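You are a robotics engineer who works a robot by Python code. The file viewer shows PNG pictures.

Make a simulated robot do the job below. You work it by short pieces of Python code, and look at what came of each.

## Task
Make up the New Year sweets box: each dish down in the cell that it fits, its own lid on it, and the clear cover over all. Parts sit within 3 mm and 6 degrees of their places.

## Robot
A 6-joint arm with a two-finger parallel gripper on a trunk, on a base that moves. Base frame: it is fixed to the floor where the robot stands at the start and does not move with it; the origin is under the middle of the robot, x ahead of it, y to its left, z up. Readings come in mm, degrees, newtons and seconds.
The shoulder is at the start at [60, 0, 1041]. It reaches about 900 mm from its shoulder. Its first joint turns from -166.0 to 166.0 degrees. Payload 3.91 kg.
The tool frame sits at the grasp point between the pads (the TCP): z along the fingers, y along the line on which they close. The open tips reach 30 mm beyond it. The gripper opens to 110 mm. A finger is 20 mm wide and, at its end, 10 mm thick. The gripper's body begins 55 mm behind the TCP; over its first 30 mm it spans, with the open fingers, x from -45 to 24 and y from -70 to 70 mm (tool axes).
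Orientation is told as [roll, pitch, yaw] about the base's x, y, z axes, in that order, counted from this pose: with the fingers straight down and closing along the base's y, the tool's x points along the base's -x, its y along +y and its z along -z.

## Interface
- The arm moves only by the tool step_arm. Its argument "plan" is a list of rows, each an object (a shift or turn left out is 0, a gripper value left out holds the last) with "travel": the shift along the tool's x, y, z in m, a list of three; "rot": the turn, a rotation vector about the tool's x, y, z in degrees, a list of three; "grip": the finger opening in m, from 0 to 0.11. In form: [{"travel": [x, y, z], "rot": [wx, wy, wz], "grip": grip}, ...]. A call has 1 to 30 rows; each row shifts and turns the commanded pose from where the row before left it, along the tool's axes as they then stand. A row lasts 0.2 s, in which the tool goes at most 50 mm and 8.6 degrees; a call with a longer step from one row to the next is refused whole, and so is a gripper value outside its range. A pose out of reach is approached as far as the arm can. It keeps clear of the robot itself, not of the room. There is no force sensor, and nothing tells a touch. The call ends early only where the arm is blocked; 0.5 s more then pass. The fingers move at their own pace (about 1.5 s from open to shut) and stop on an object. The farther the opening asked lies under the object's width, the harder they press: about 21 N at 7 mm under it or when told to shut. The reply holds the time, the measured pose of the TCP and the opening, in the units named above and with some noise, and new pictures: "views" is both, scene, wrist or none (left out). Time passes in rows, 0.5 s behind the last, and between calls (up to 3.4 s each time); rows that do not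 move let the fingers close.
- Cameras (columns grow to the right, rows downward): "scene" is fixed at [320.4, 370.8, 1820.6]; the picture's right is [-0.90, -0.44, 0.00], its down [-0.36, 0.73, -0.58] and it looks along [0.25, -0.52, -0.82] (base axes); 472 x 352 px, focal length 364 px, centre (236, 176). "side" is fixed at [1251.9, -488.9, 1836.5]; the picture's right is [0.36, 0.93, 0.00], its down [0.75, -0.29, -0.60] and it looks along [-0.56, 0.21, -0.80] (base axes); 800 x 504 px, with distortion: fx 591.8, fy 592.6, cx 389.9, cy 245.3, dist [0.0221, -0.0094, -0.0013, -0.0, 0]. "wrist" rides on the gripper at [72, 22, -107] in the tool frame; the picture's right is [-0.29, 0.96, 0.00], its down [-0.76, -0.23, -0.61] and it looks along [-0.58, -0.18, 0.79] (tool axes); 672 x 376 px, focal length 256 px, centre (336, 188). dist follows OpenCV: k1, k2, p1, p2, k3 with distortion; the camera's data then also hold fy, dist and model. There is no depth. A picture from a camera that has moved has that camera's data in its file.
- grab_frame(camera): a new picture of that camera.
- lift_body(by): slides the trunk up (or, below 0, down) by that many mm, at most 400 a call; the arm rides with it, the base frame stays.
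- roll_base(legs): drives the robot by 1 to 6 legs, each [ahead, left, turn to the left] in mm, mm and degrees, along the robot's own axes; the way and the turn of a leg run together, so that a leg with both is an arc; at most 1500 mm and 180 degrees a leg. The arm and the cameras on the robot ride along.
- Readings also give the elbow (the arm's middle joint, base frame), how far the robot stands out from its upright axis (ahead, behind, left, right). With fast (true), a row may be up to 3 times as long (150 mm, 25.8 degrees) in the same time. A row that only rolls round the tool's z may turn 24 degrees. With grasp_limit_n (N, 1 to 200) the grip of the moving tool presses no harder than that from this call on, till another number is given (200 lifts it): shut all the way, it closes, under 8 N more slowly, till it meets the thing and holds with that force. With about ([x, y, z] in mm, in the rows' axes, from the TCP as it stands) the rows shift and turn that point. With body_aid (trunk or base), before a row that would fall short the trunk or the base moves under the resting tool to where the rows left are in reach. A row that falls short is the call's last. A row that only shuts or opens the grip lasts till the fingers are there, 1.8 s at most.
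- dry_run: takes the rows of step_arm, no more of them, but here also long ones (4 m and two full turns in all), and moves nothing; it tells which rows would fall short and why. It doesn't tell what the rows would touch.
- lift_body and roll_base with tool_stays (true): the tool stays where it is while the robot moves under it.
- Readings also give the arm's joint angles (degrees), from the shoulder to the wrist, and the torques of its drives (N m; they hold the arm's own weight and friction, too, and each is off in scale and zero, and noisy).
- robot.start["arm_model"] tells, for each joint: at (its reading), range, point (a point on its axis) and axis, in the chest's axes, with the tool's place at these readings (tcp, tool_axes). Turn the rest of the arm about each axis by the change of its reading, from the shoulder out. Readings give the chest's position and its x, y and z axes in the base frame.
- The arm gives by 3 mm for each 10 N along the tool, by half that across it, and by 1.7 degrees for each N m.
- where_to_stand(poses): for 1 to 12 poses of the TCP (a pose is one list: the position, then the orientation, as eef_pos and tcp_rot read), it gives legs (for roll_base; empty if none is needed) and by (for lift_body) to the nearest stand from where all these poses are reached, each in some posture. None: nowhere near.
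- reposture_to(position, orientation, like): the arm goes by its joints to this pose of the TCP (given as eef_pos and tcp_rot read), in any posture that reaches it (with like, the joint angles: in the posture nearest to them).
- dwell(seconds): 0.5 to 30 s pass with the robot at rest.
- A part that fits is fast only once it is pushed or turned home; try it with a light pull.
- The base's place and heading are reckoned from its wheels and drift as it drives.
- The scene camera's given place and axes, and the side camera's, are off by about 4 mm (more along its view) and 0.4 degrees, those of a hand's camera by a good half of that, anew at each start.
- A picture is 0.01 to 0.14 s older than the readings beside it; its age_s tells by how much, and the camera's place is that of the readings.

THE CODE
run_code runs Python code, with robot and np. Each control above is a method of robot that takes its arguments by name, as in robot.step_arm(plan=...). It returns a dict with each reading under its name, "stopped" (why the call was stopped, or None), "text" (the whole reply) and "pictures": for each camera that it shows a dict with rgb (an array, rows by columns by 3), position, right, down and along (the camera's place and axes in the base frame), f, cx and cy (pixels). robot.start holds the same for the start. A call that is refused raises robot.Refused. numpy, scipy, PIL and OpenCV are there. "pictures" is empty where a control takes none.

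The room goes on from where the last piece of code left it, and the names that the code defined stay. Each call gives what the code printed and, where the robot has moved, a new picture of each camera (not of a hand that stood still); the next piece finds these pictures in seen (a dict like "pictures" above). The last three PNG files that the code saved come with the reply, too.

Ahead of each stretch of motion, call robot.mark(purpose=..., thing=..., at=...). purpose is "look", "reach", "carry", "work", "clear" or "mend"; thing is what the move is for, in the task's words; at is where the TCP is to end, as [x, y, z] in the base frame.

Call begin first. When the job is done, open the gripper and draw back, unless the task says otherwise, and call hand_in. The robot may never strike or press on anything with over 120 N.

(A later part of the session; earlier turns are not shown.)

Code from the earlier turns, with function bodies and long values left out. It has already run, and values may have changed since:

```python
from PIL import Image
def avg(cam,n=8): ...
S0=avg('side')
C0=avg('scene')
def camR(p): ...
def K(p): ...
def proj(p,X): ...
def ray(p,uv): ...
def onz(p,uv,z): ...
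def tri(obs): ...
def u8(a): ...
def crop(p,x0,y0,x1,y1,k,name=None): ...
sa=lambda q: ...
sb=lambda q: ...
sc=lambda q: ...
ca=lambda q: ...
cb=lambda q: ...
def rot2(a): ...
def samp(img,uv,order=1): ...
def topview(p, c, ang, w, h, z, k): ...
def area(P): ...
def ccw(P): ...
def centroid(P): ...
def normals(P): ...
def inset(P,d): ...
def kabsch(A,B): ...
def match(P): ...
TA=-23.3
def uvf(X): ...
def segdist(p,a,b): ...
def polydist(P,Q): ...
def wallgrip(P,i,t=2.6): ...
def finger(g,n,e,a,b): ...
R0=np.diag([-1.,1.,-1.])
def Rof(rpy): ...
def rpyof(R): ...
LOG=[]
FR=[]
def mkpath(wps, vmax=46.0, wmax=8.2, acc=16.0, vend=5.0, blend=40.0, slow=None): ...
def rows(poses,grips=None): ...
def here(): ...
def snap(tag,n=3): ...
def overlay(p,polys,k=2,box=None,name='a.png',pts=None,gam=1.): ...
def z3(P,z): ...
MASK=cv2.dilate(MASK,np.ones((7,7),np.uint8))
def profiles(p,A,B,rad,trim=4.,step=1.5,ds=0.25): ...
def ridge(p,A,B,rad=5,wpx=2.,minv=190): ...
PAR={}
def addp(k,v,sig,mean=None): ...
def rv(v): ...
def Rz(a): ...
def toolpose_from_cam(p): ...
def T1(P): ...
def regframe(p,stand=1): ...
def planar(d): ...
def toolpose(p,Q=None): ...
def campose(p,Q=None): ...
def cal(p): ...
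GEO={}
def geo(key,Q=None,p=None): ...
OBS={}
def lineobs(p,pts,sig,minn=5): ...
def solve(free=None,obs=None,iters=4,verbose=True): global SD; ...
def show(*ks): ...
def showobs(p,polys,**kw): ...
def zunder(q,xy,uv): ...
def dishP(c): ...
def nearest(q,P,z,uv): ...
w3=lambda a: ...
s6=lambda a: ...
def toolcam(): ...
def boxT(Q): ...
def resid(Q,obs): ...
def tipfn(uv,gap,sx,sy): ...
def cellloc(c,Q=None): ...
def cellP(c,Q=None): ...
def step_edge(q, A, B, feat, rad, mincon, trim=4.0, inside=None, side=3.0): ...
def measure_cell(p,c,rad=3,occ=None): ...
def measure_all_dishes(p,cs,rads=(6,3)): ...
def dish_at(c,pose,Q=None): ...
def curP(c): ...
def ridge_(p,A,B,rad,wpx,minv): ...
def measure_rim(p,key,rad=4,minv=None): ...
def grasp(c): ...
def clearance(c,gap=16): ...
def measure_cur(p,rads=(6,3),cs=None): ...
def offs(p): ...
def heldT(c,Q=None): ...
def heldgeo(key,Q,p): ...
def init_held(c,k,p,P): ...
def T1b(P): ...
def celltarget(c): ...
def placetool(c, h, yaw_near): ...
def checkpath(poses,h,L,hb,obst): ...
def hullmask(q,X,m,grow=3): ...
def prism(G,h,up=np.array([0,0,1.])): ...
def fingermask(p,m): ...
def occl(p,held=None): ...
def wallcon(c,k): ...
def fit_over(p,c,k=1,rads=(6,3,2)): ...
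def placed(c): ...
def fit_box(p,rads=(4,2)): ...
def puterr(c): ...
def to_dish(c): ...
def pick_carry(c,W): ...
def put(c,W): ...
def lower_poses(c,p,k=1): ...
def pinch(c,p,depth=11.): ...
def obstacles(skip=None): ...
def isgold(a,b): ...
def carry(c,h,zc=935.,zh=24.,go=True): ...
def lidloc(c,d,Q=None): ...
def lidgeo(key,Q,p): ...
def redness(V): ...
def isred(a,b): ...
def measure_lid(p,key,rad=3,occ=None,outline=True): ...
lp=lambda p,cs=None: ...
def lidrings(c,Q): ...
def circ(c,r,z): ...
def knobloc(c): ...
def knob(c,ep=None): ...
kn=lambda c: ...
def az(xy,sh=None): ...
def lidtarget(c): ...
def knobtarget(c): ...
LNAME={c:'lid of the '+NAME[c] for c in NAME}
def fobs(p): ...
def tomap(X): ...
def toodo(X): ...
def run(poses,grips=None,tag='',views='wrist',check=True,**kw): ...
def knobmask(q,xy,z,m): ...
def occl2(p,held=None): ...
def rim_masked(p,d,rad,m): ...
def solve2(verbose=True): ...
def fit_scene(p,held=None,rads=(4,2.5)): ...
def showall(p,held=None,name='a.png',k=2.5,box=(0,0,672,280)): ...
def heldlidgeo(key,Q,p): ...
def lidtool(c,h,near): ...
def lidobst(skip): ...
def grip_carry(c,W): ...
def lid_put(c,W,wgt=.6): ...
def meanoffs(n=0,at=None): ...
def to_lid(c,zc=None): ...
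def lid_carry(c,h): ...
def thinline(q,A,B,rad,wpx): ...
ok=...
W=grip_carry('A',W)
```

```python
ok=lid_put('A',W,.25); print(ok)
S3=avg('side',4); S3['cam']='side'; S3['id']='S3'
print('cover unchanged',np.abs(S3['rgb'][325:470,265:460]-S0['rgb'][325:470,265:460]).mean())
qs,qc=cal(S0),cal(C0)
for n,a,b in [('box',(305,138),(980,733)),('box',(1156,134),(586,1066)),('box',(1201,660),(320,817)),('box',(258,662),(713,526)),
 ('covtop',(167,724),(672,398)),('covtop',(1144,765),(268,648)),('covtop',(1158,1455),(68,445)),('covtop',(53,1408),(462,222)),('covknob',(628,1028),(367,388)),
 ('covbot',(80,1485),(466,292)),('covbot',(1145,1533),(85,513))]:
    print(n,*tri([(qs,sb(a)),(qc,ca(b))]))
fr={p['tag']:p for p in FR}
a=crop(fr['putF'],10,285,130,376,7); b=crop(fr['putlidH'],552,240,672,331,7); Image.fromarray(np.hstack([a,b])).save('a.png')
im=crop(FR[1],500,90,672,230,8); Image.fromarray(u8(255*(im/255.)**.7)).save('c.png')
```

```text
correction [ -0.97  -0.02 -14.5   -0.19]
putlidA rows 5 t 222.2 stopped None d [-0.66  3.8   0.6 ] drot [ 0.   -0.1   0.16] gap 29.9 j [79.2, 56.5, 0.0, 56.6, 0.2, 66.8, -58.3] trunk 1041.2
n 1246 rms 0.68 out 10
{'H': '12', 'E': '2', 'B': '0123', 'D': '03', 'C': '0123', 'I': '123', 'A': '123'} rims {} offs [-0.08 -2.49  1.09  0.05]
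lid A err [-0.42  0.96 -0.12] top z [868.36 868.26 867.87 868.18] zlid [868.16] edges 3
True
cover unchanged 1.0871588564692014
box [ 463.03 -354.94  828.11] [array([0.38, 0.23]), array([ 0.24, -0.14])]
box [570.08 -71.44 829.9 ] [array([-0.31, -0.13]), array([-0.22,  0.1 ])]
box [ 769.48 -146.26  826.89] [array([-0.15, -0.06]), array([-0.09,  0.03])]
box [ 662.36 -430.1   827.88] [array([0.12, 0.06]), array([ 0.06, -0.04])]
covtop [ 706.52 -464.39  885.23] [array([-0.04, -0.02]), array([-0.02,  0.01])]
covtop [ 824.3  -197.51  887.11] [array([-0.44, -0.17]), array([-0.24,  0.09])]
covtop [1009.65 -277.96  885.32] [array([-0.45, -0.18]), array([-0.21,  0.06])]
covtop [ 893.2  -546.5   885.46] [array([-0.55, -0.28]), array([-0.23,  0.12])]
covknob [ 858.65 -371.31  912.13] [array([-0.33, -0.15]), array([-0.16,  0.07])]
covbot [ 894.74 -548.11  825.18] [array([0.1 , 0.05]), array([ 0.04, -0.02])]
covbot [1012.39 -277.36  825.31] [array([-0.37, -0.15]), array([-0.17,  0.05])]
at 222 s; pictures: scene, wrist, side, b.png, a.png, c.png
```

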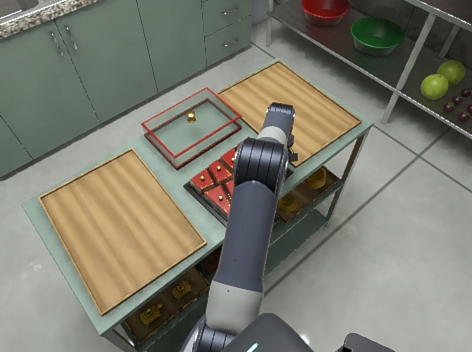

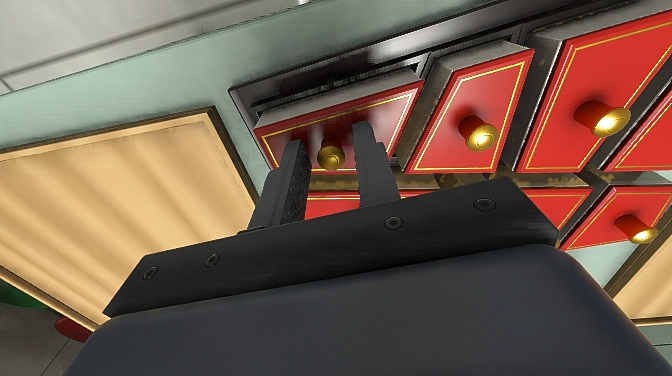

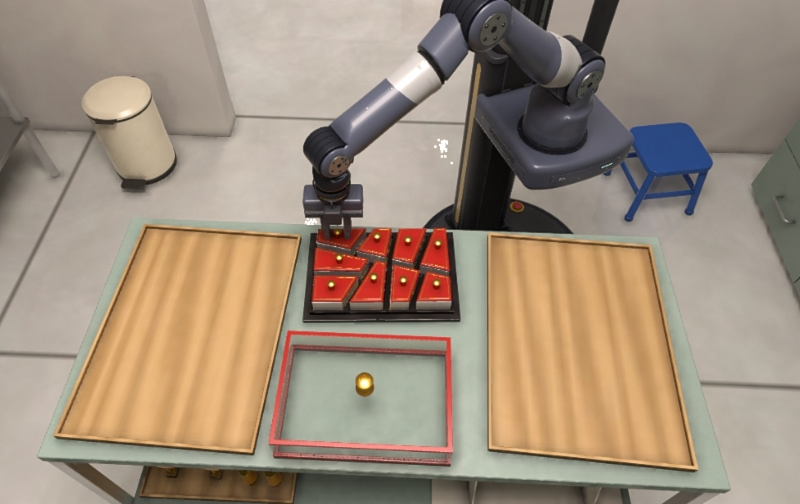

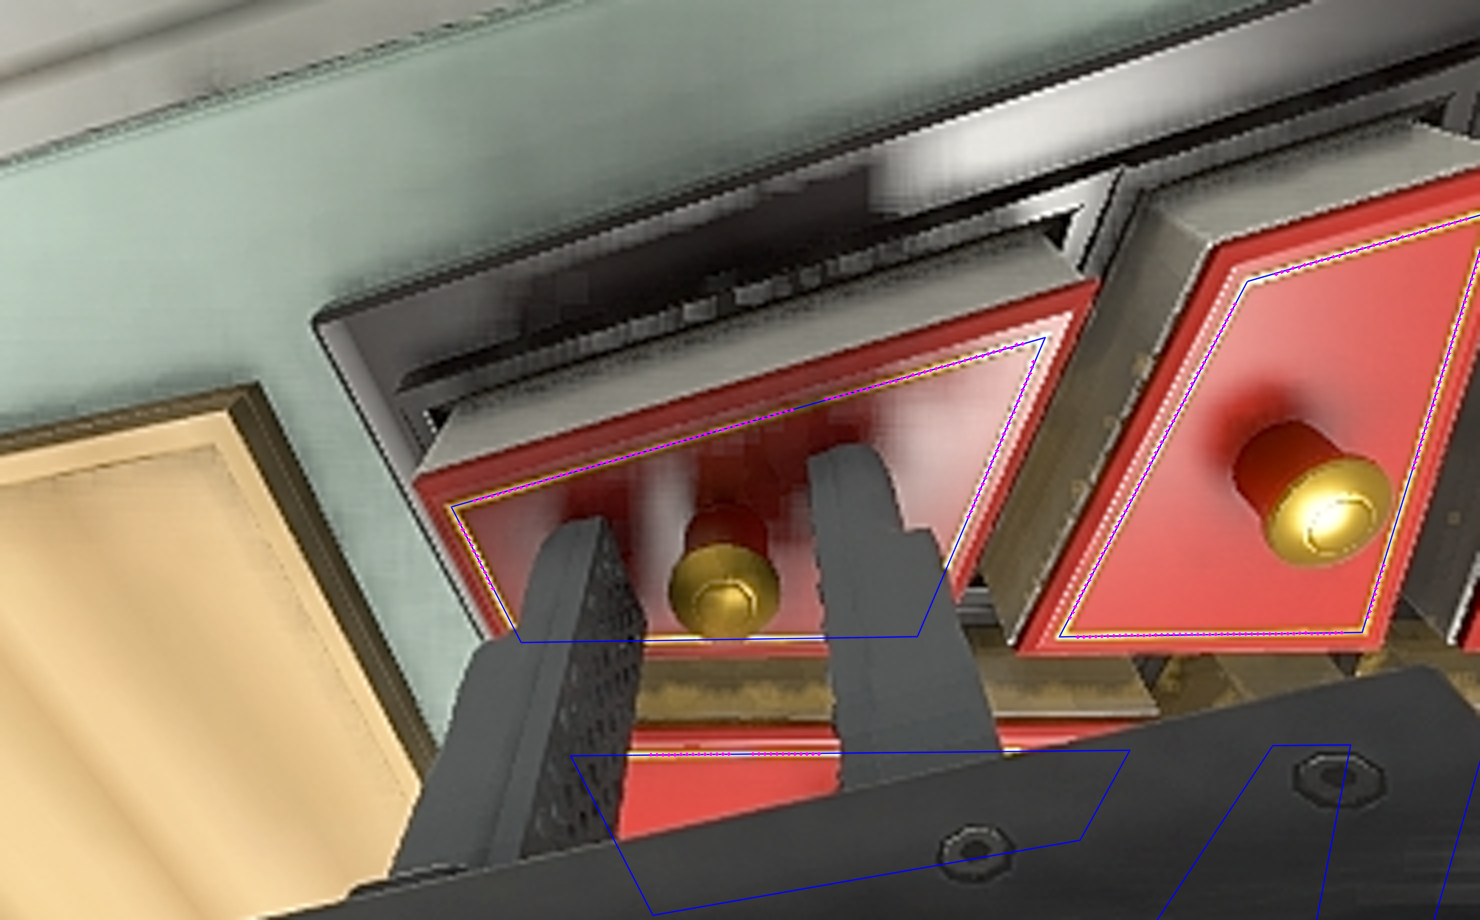

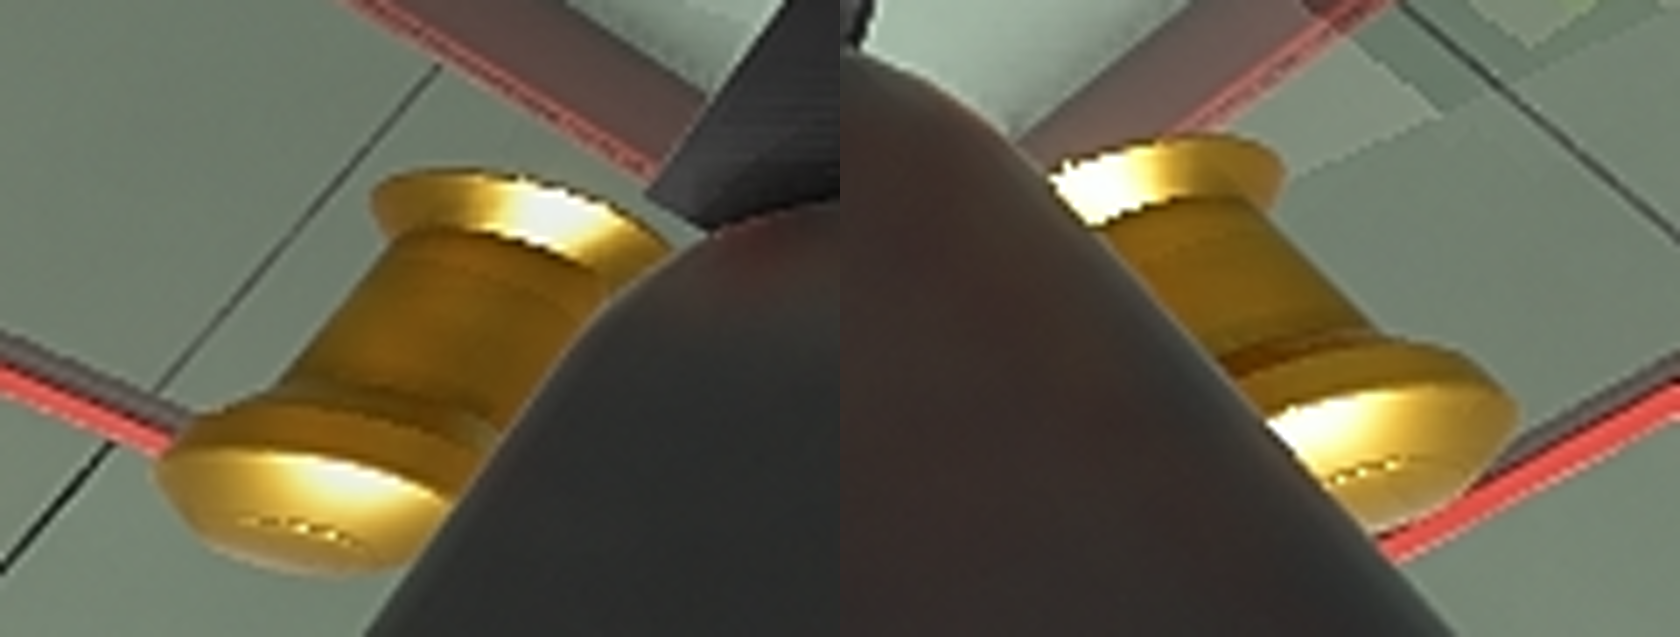

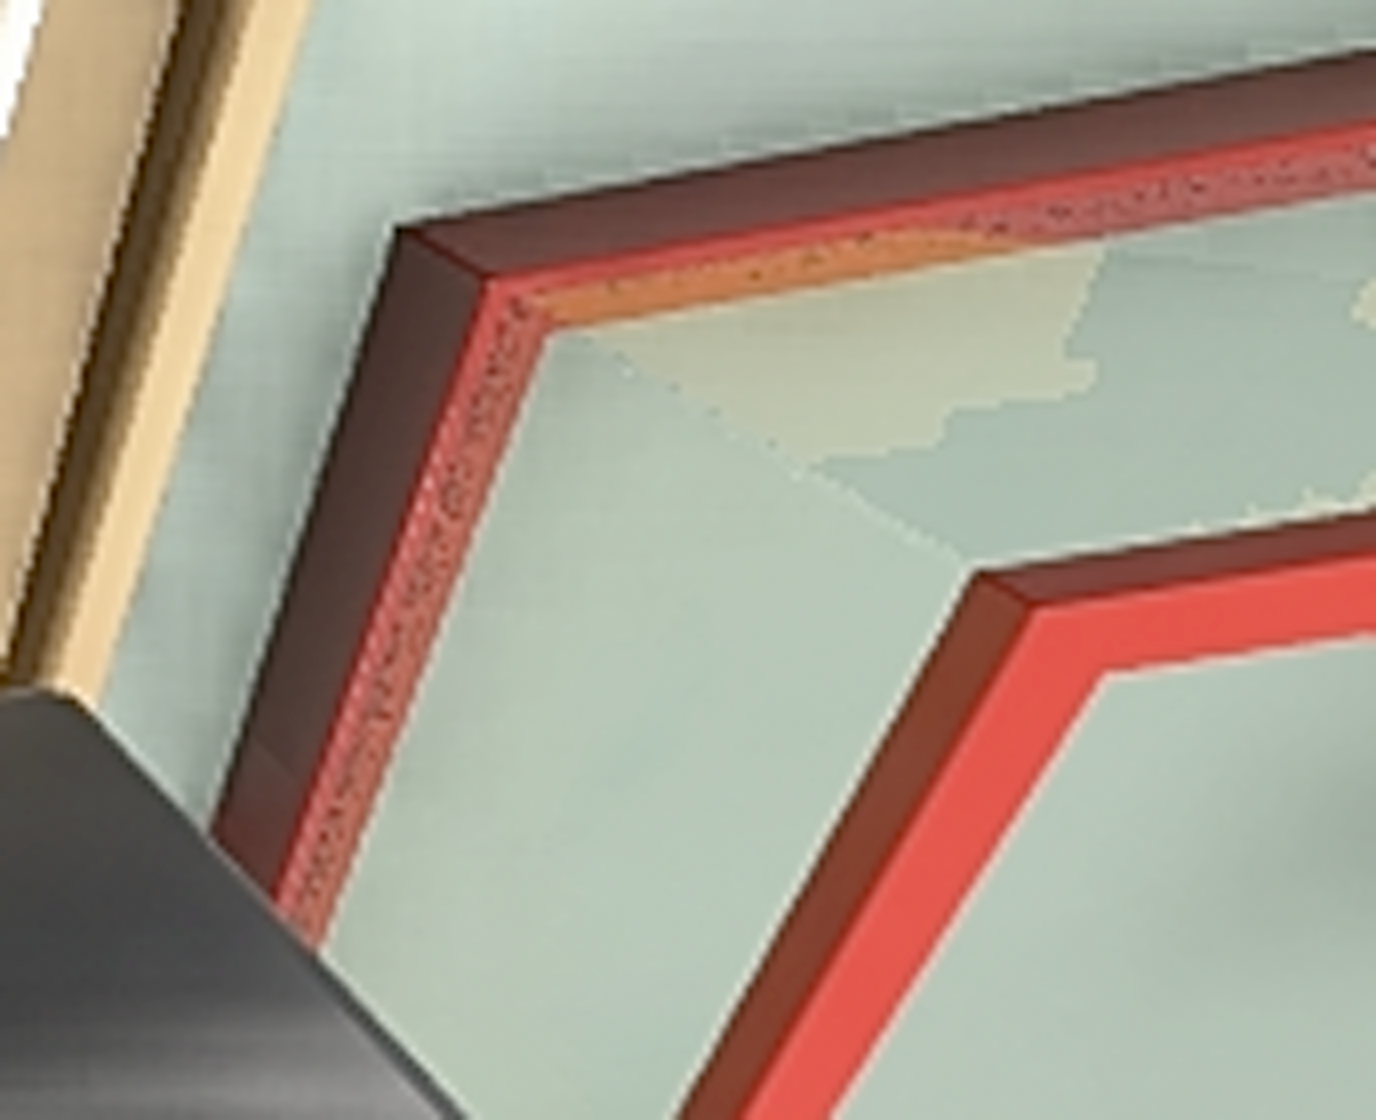

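```python
CT=np.array([(706.5,-464.4),(824.3,-197.5),(1009.65,-278),(893.2,-546.5)]); cc=CT.mean(0); d=CT[2]-CT[1]+CT[3]-CT[0]
addp('cov0',[*cc,np.degrees(np.arctan2(d[1],d[0]))],[5,5,3]); addp('covz',886.,4)
addp('covd',[101.,146.,7.,6.,66.,12.,1.,5.],[3,3,3,3,4,4,2,3])  # half sizes, top band width, its height, total height, foot height, foot outset, foot width
for cam in ('side','scene','wrist'): addp('cb'+cam,0.,0.2)
def rect(a,b,z): return np.array([[a,-b,z],[a,b,z],[-a,b,z],[-a,-b,z]])
def covring(lv,Q):
    a,b,w,h,H,hf,o,wf=Q['covd']
    return [rect(a,b,0),rect(a,b,-h),rect(a-w,b-w,0)[::-1],None,rect(a+o,b+o,-H),rect(a+o-wf,b+o-wf,hf-H)[::-1],rect(a+o,b+o,hf-H),rect(a+o-wf,b+o-wf,-H)[::-1]][lv]
GEO['cov']=lambda key,Q,p: covring(key[2],Q)@Rz(Q['cov%s'%key[1]][2]).T+[*Q['cov%s'%key[1]][:2],Q['covz' if key[1]=='0' else 'covzon'][0]]
def heldcovgeo(key,Q,p):
    a,R=toolpose(p,Q); h=Q['heldcov%d'%key[1]]; return (covring(key[2],Q)@(R0@rv([h[3],h[4],0])@Rz(h[5])).T+h[:3])@R.T+a
GEO['heldcov']=heldcovgeo
def isband(a,b): return a[0]>a[1]*1.15 and b[1]>a[1]+25 and b[1]>.85*b[0]
def measure_cov(p,key,rad=3,occ=None,lvs=(0,1,2,4,5,6,7),test=isband):
    q=cal(p); res=[]
    for lv in lvs:
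        G=geo(key+(lv,),None,p)
        for i in range(4):
            OBS.pop((p['id'],key+(lv,),i),None); A,B=G[i],G[(i+1)%4]; e=B-A; n=np.array([e[1],-e[0]]); facing=n@(q['position'][:2]-A[:2])>0
            if facing!=(lv in(1,4,7)): continue
            pts=step_edge(q,A,B,lambda V:-V[...,1],rad,25,trim=8,inside=test,side=2.5 if p['cam']=='wrist' else 1.75)
            if occ is not None and len(pts): pts=pts[occ[pts[:,1].astype(int),pts[:,0].astype(int)]==0]
            o=lineobs(p,pts,{'wrist':.5,'side':.2,'scene':.35}[p['cam']],15)
            if o: o['p']=p; o['bias']='cb'+p['cam']; OBS[(p['id'],key+(lv,),i)]=o; res.append('%d:%d'%(lv,i))
    return res
CF=[fr[t] for t in ['in','hoverF','hoverF2','overF','putF','hoverA','overA','overlidH','putlidH','overlidG','putlidG','overlidE','overlidF','putlidF','overlidI','putlidI','overlidD','overlidC','rolled']]
CP=['cov0','covz','covd','cbside','cbscene','cbwrist']
for rad in (6,3,2):
    for p in CF: res=measure_cov(p,('cov','0'),rad)
    for p in (S0,C0): res=measure_cov(p,('cov','0'),1.2)
    solve(CP,{k:o for k,o in OBS.items() if k[1][0]=='cov'})
show(*CP)
cv=lambda p,key=('cov','0'):[(geo(key+(lv,),None,p),col) for lv,col in ((0,(0,255,255)),(1,(0,0,255)),(2,(255,255,0)),(4,(0,255,255)),(5,(255,255,0)),(6,(0,0,255)))]
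showobs(FR[1],cv(FR[1]),k=8,box=(500,90,672,230),gam=.7)
cc=PAR['cov0'][:2]; zt=PAR['covz'][0]; kn=[(circ(cc,16,zt),(0,255,0)),(circ(cc,12,zt+3),(0,255,255)),(circ(cc,12,zt+22),(0,255,255)),(circ(cc,16,zt+28),(0,0,255)),(circ(cc,7,zt+34),(255,0,255))]
a=overlay(cal(fr['putF']),kn,7,(10,285,130,376),None); b=overlay(cal(fr['putlidH']),kn,7,(552,240,672,331),None); Image.fromarray(np.hstack([a,b])).save('b.png')
showobs(S0,cv(S0)+kn,k=7,box=(260,320,470,475),name='c.png')
```

```text
n 314 rms 0.88 out 6
n 310 rms 0.88 out 5
n 310 rms 0.81 out 6
  cov0 [ 858.71 -371.47  -23.67] +- [0.07 0.06 0.02]
  covz [887.01] +- [0.13]
  covd [101.23 146.53   7.72   5.39  68.97  13.51   1.56   7.21] +- [0.14 0.12 0.19 0.23 0.24 0.25 0.13 0.16]
  cbside [-0.01] +- [0.06]
  cbscene [0.19] +- [0.07]
  cbwrist [0.28] +- [0.11]
at 222 s; pictures: a.png, b.png, c.png
```

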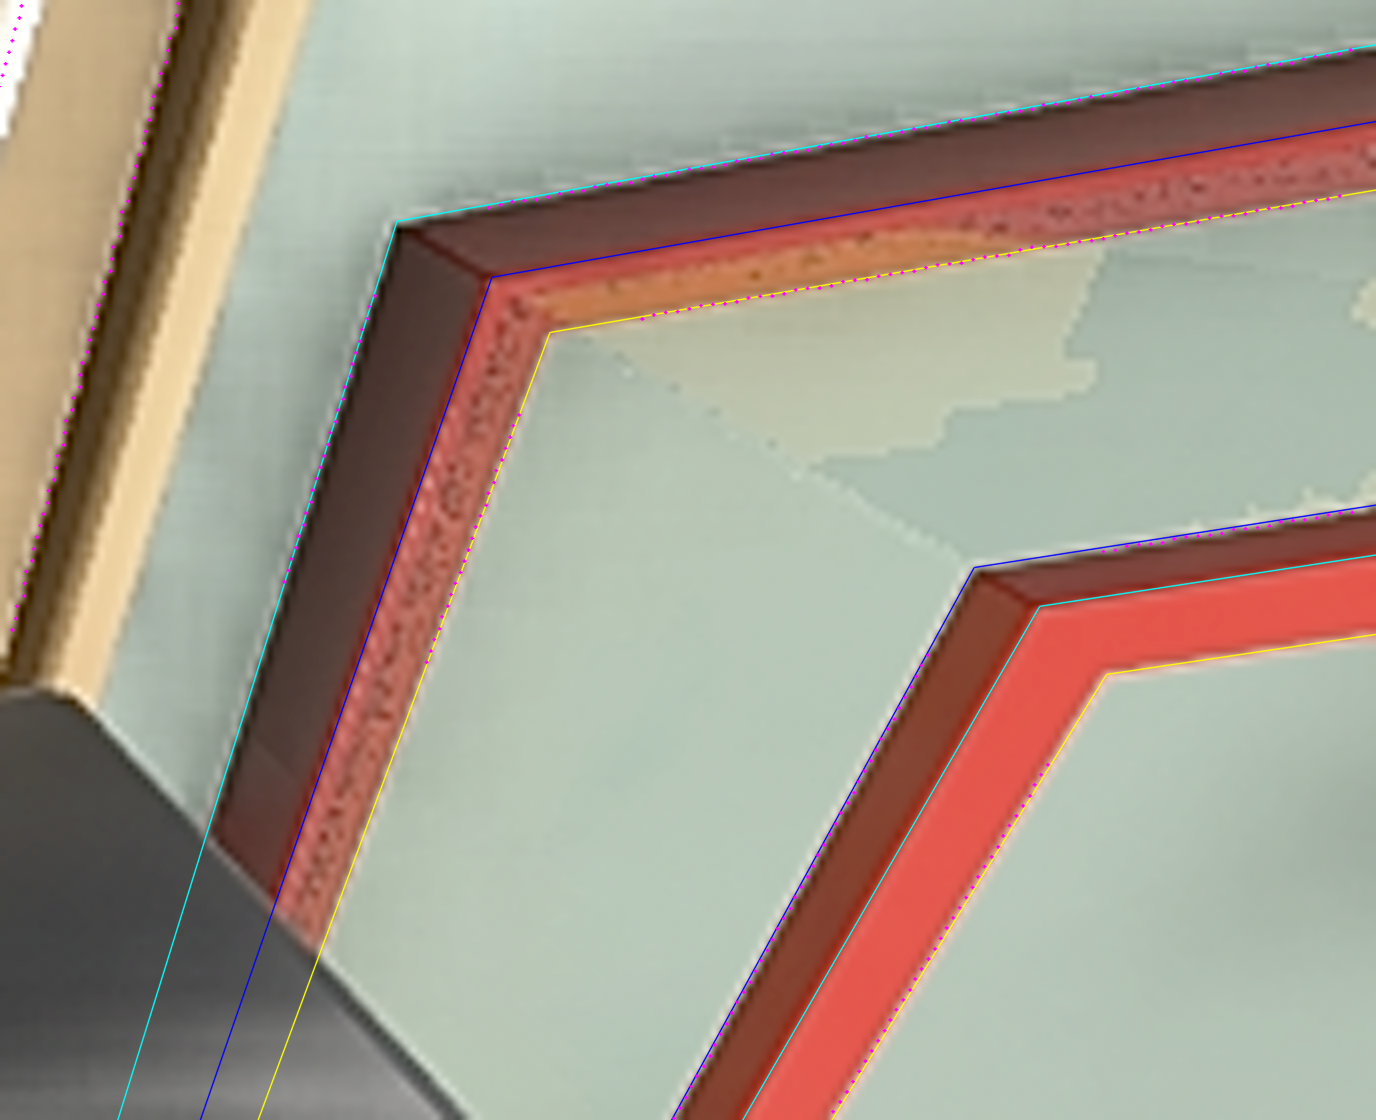

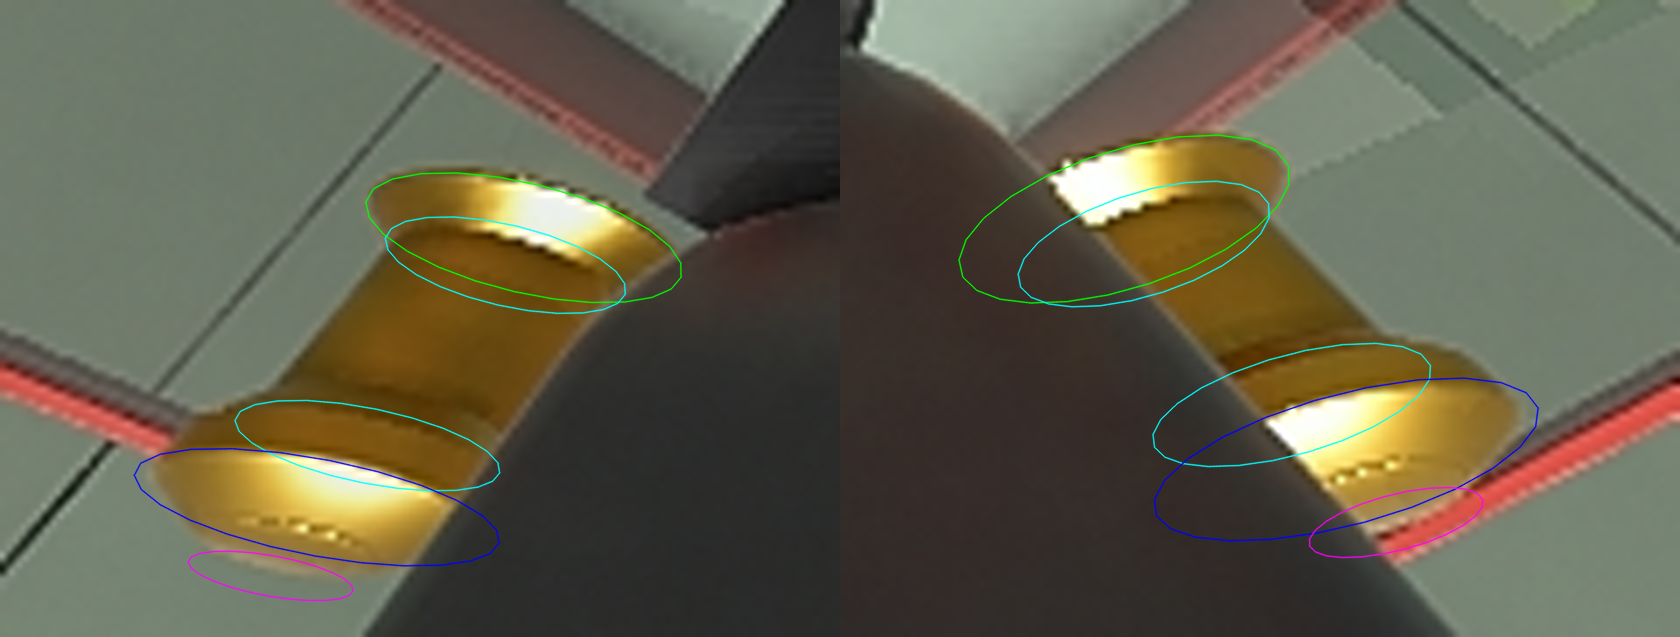

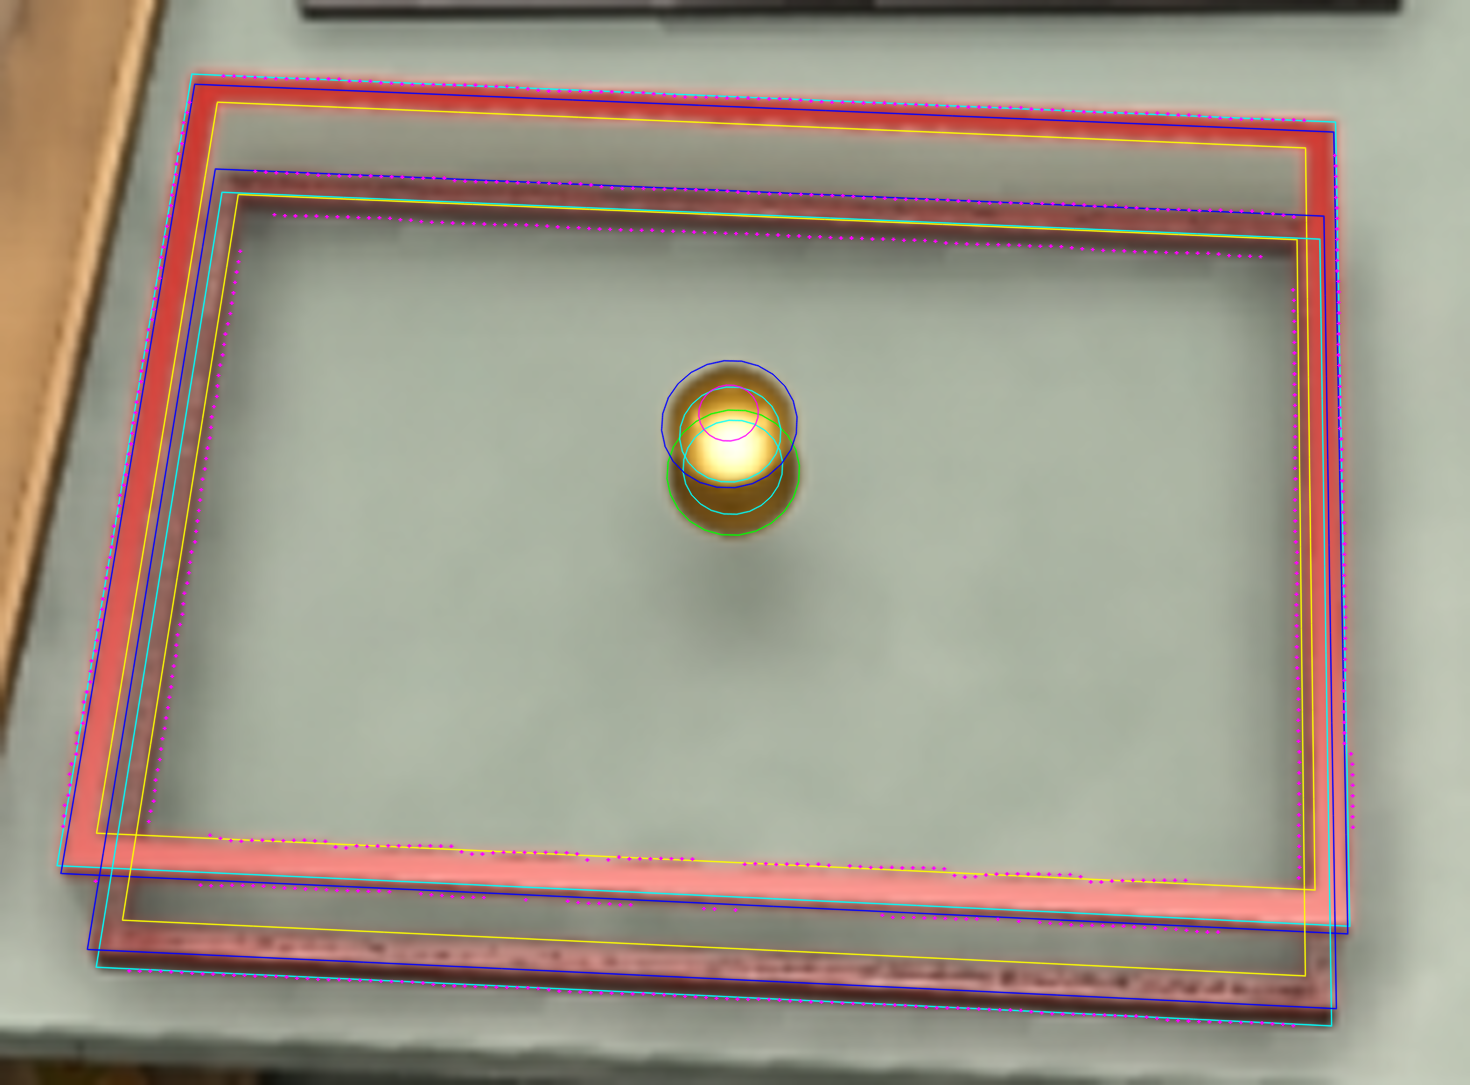

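```python
addp('frm',[95.,140.3,828.,838.5],[2,2,3,3]); addp('plate',[107.,152.,827.,818.],[3,3,3,3])
def bxw(G,Q): b=Q['box']; return G@Rz(b[2]).T+[b[0],b[1],0]
GEO['frm']=lambda key,Q,p: bxw(rect(Q['frm'][0],Q['frm'][1],Q['frm'][2+key[1]]),Q)
GEO['plate']=lambda key,Q,p: bxw(rect(Q['plate'][0],Q['plate'][1],Q['plate'][2+key[1]]),Q)
def measure_frm(p,rad=3):
    q=cal(p); res=[]
    for lv in (0,1):
        G=geo(('frm',lv))
        for i in range(4):
            OBS.pop((p['id'],('frm',lv),i),None); A,B=G[i],G[(i+1)%4]; e=B-A; n=np.array([e[1],-e[0]]); n/=np.linalg.norm(n)
            if n@(q['position'][:2]-A[:2])<60: continue
            pts=step_edge(q,A,B,(lambda V:-V.mean(-1)) if lv==0 else (lambda V:V.mean(-1)),rad,14,trim=6,side=2.5,inside=(lambda a,b:a.mean()<30) if lv==0 else (lambda a,b:b.mean()<30))
            o=lineobs(p,pts,.5,15)
            if o: o['p']=p; OBS[(p['id'],('frm',lv),i)]=o; res.append('%d:%d'%(lv,i))
    return res
def measure_plate(p,rad=3,occ=None):
    q=cal(p); res=[]
    for lv in (0,1):
        G=geo(('plate',lv))
        for i in range(4):
            OBS.pop((p['id'],('plate',lv),i),None); A,B=G[i],G[(i+1)%4]; e=B-A; n=np.array([e[1],-e[0]])
            if (n@(q['position'][:2]-A[:2])>0)!=(lv==1): continue
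            pts=step_edge(q,A,B,lambda V:-V[...,1],rad,35,trim=8,side=2.5,inside=lambda a,b:b[1]>b[0]+4 and b[1]>90 and a[1]<120)
            o=lineobs(p,pts,.5 if p['cam']=='wrist' else .25,15)
            if o: o['p']=p; OBS[(p['id'],('plate',lv),i)]=o; res.append('%d:%d'%(lv,i))
    return res
for rad in (4,2):
    out={p['tag']:measure_frm(p,rad) for p in FR}; o2={p['id']:measure_plate(p,rad) for p in FR}; measure_plate(S0,1.5)
    solve(['frm','plate'],{k:o for k,o in OBS.items() if k[1][0] in('frm','plate')})
print({k:v for k,v in out.items() if v}); show('frm','plate','box','boxdim')
bx=[(geo(('frm',0)),(0,255,255)),(geo(('frm',1)),(0,255,0)),(geo(('plate',0)),(255,255,0)),(geo(('plate',1)),(255,0,0))]
showobs(FR[3],bx,k=9,box=(540,10,672,150),gam=.55)
# cover foot: inner width at its top and at its bottom apart
addp('covi',0.,3); _cr=covring
def covring(lv,Q):
    if lv!=7: return _cr(lv,Q)
    a,b,w,h,H,hf,o,wf=Q['covd']; e=Q['covi'][0]; return rect(a+o-wf+e,b+o-wf+e,-H)[::-1]
solve(CP+['covi'],{k:o for k,o in OBS.items() if k[1][0]=='cov'}); show('covd','covi','cov0','covz')
```

```text
n 226 rms 0.86 out 5
n 230 rms 0.87 out 6
{'in': ['0:3', '1:3'], 'hoverF2': ['0:3', '1:3'], 'pinchF': ['0:3', '1:3'], 'hoverB': ['0:3', '1:3'], 'hoverG': ['0:0', '0:3', '1:0', '1:3'], 'hoverI': ['0:3', '1:3'], 'hoverlidB': ['0:1', '1:1'], 'hoverlidI': ['0:1', '1:1']}
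  frm [ 94.66 139.99 829.58 839.42] +- [0.24 0.26 0.3  0.28]
  plate [107.59 152.53 828.82 816.87] +- [0.04 0.06 0.09 0.16]
  box [ 616.46 -250.71  -20.57] +- None
  boxdim [ 88.92 133.82   6.13] +- None
n 310 rms 0.58 out 0
  covd [101.31 146.43   7.81   5.12  68.69  13.02   1.59   7.54] +- [0.14 0.12 0.19 0.23 0.23 0.25 0.13 0.16]
  covi [1.26] +- [0.14]
  cov0 [ 858.66 -371.62  -23.66] +- [0.07 0.06 0.02]
  covz [886.9] +- [0.13]
at 222 s; pictures: a.png
```

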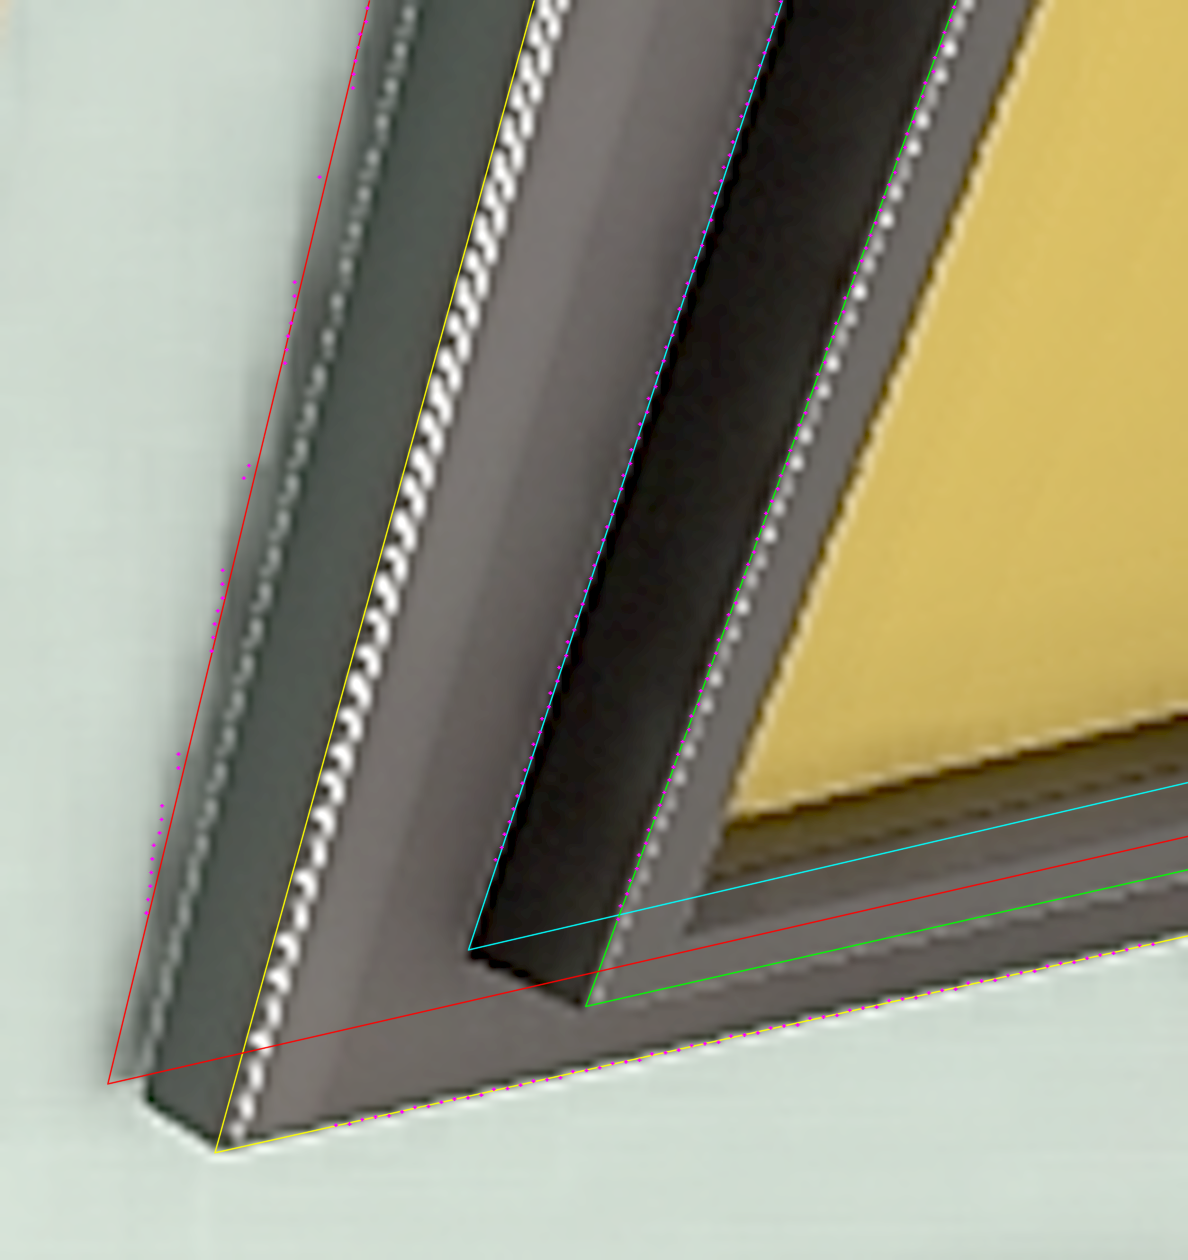

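```python
tc=toolcam(); tc['rgb']=W['rgb']
fm=np.zeros((376,672),np.uint8)
for s_ in (1,-1):
    for (z0,z1,t_) in [(10,30.5,11.5),(-55,12,17)]:
        hullmask(tc,np.array([[x,s_*y,z] for x in(-10.5,10.5) for y in (14,14+t_) for z in (z0,z1)]),fm,1)
for yaw in range(-110,75,15):
    out=[]
    for lv in (2,5):
        G=covring(lv,PAR)@(R0@Rz(-23.66-yaw)).T+[0,0,39]; L=[]
        for i in range(4):
            X=np.linspace(G[i],G[(i+1)%4],100); ok=((X-tc['position'])@tc['along'])>30; uv=proj(tc,X); ok&=(uv[:,0]>3)&(uv[:,0]<669)&(uv[:,1]>3)&(uv[:,1]<373)
            ij=uv[ok].astype(int); L.append(int(((MASK|fm)[ij[:,1],ij[:,0]]==0).sum()*np.linalg.norm(G[i]-G[(i+1)%4])/100))
        out.append(L)
    print(yaw,out)
print(uvf(PAR['cov0'][:2]),uvf(PAR['box'][:2]),LOG[-1]['r']['chest position'],LOG[-1]['r']['chest axes'],LOG[-1]['r']['robot x, y, heading'])
```

```text
-110 [[149, 0, 99, 0], [157, 0, 143, 0]]
-95 [[152, 0, 97, 0], [196, 0, 146, 0]]
-80 [[169, 0, 102, 0], [182, 0, 157, 40]]
-65 [[163, 3, 116, 43], [160, 0, 162, 76]]
-50 [[141, 59, 74, 84], [137, 57, 140, 114]]
-35 [[110, 99, 19, 119], [106, 97, 132, 156]]
-20 [[47, 93, 0, 155], [33, 129, 132, 190]]
-5 [[0, 86, 30, 158], [0, 131, 103, 158]]
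10 [[72, 71, 91, 123], [61, 123, 123, 123]]
25 [[119, 35, 116, 89], [115, 89, 132, 87]]
40 [[130, 0, 141, 48], [143, 43, 143, 45]]
55 [[102, 0, 155, 0], [148, 0, 157, 0]]
70 [[99, 0, 149, 0], [143, 0, 157, 0]]
[[935.62  -1.68]] [[665.36  13.57]] [333.4, 247.3, 1041.2] [[0.9998, 0.0179, 0.0], [-0.0179, 0.9998, 0.001], [0.0, -0.001, 1.0]] [337.0, 250.1, 0.9]
at 222 s; pictures: none, as the robot has not moved
```

```python
p0=here(); tgt=rot2(TA)@np.array([690.,-55.])
robot.mark(purpose='clear',thing=LNAME['A'],at=toodo([*tgt,975.]))
poses=mkpath([(p0[0],p0[1],945,p0[3]),(*tgt,975,-42)],blend=[(20,40)])
t_=robot.dry_run(plan=rows(poses))['text']; print(t_); assert t_.startswith('every')
r=run(poses,[None]*3+[48]+[None]*(len(poses)-4),'up2')
W=snap('up2',2); regframe(W,2); fit_scene(W); print(measure_cov(W,('cov','0'),3,occl2(W)[0])); showall(W,name='b.png')
leg=rot2(-0.9)@rot2(TA)@np.array([2.,-350.]); print(leg)
robot.mark(purpose='reach',thing='clear cover',at=toodo([*PAR['cov0'][:2],926.]))
r=robot.roll_base(legs=[[float(leg[0]),float(leg[1]),0]],tool_stays=True); print(r['text'])
LOG.append(dict(tag='rolled2',cmd=here(),r={k:v for k,v in r.items() if k!='pictures'}))
W=snap('rolled2',3); Wprev=FR[-2]; addp('stand3',[0,0,0],[30,30,2]); regframe(W,3)
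a0,R0_=toolpose(Wprev); dth=rpyof(R0_)[2]-rpyof(W['tR'])[2]; Rd,td=planar([0,0,dth]); PAR['stand3']=np.r_[(a0-(Rd@W['tp']+td))[:2],dth]
overlay(cal(W),lp(W)+cv(W),2.5,(0,0,672,300));
```

```text
every row is in reach
up2 rows 6 t 224.0 stopped None d [-0.79  3.43 -1.1 ] drot [0.  0.2 0. ] gap 47.9 j [71.1, 57.6, 0.0, 41.3, -0.1, 81.2, -28.1] trunk 1041.2
n 1520 rms 0.65 out 11
{'H': '013', 'G': '013', 'E': '0123', 'B': '03', 'F': '0123', 'I': '03', 'A': '0123'} rims {} offs [ 0.66 -2.34  1.68  0.19]
['0:0', '0:1', '1:2', '2:0', '4:2', '5:0', '6:0', '6:1', '7:1']
[-141.65 -320.06]
t: 231.5
eef_pos: [608.7, -328.1, 975.3]
tcp_rot: [-0.1, 0.1, -42.0]
finger_gap: 47.9
joint angles: [37.8, 29.7, 0.0, 89.7, -0.1, 60.7, 5.2]
joint torques: [-0.22, -15.04, -0.49, -7.08, 0.02, 0.17, 0.06]
elbow: [383.2, -159.0, 1371.0]
trunk travel left (down, up): [-481.0, 109.0]
robot x, y, heading: [201.2, -65.3, 1.0]
stands out: [459.0, 296.0, 296.0, 322.0]
chest position: [201.7, -67.7, 1040.1]
chest axes: [[0.9999, 0.016, -0.0005], [-0.016, 0.9999, 0.0001], [0.0005, -0.0001, 1.0]]
at 231 s; pictures: scene, wrist, side, b.png, a.png
```

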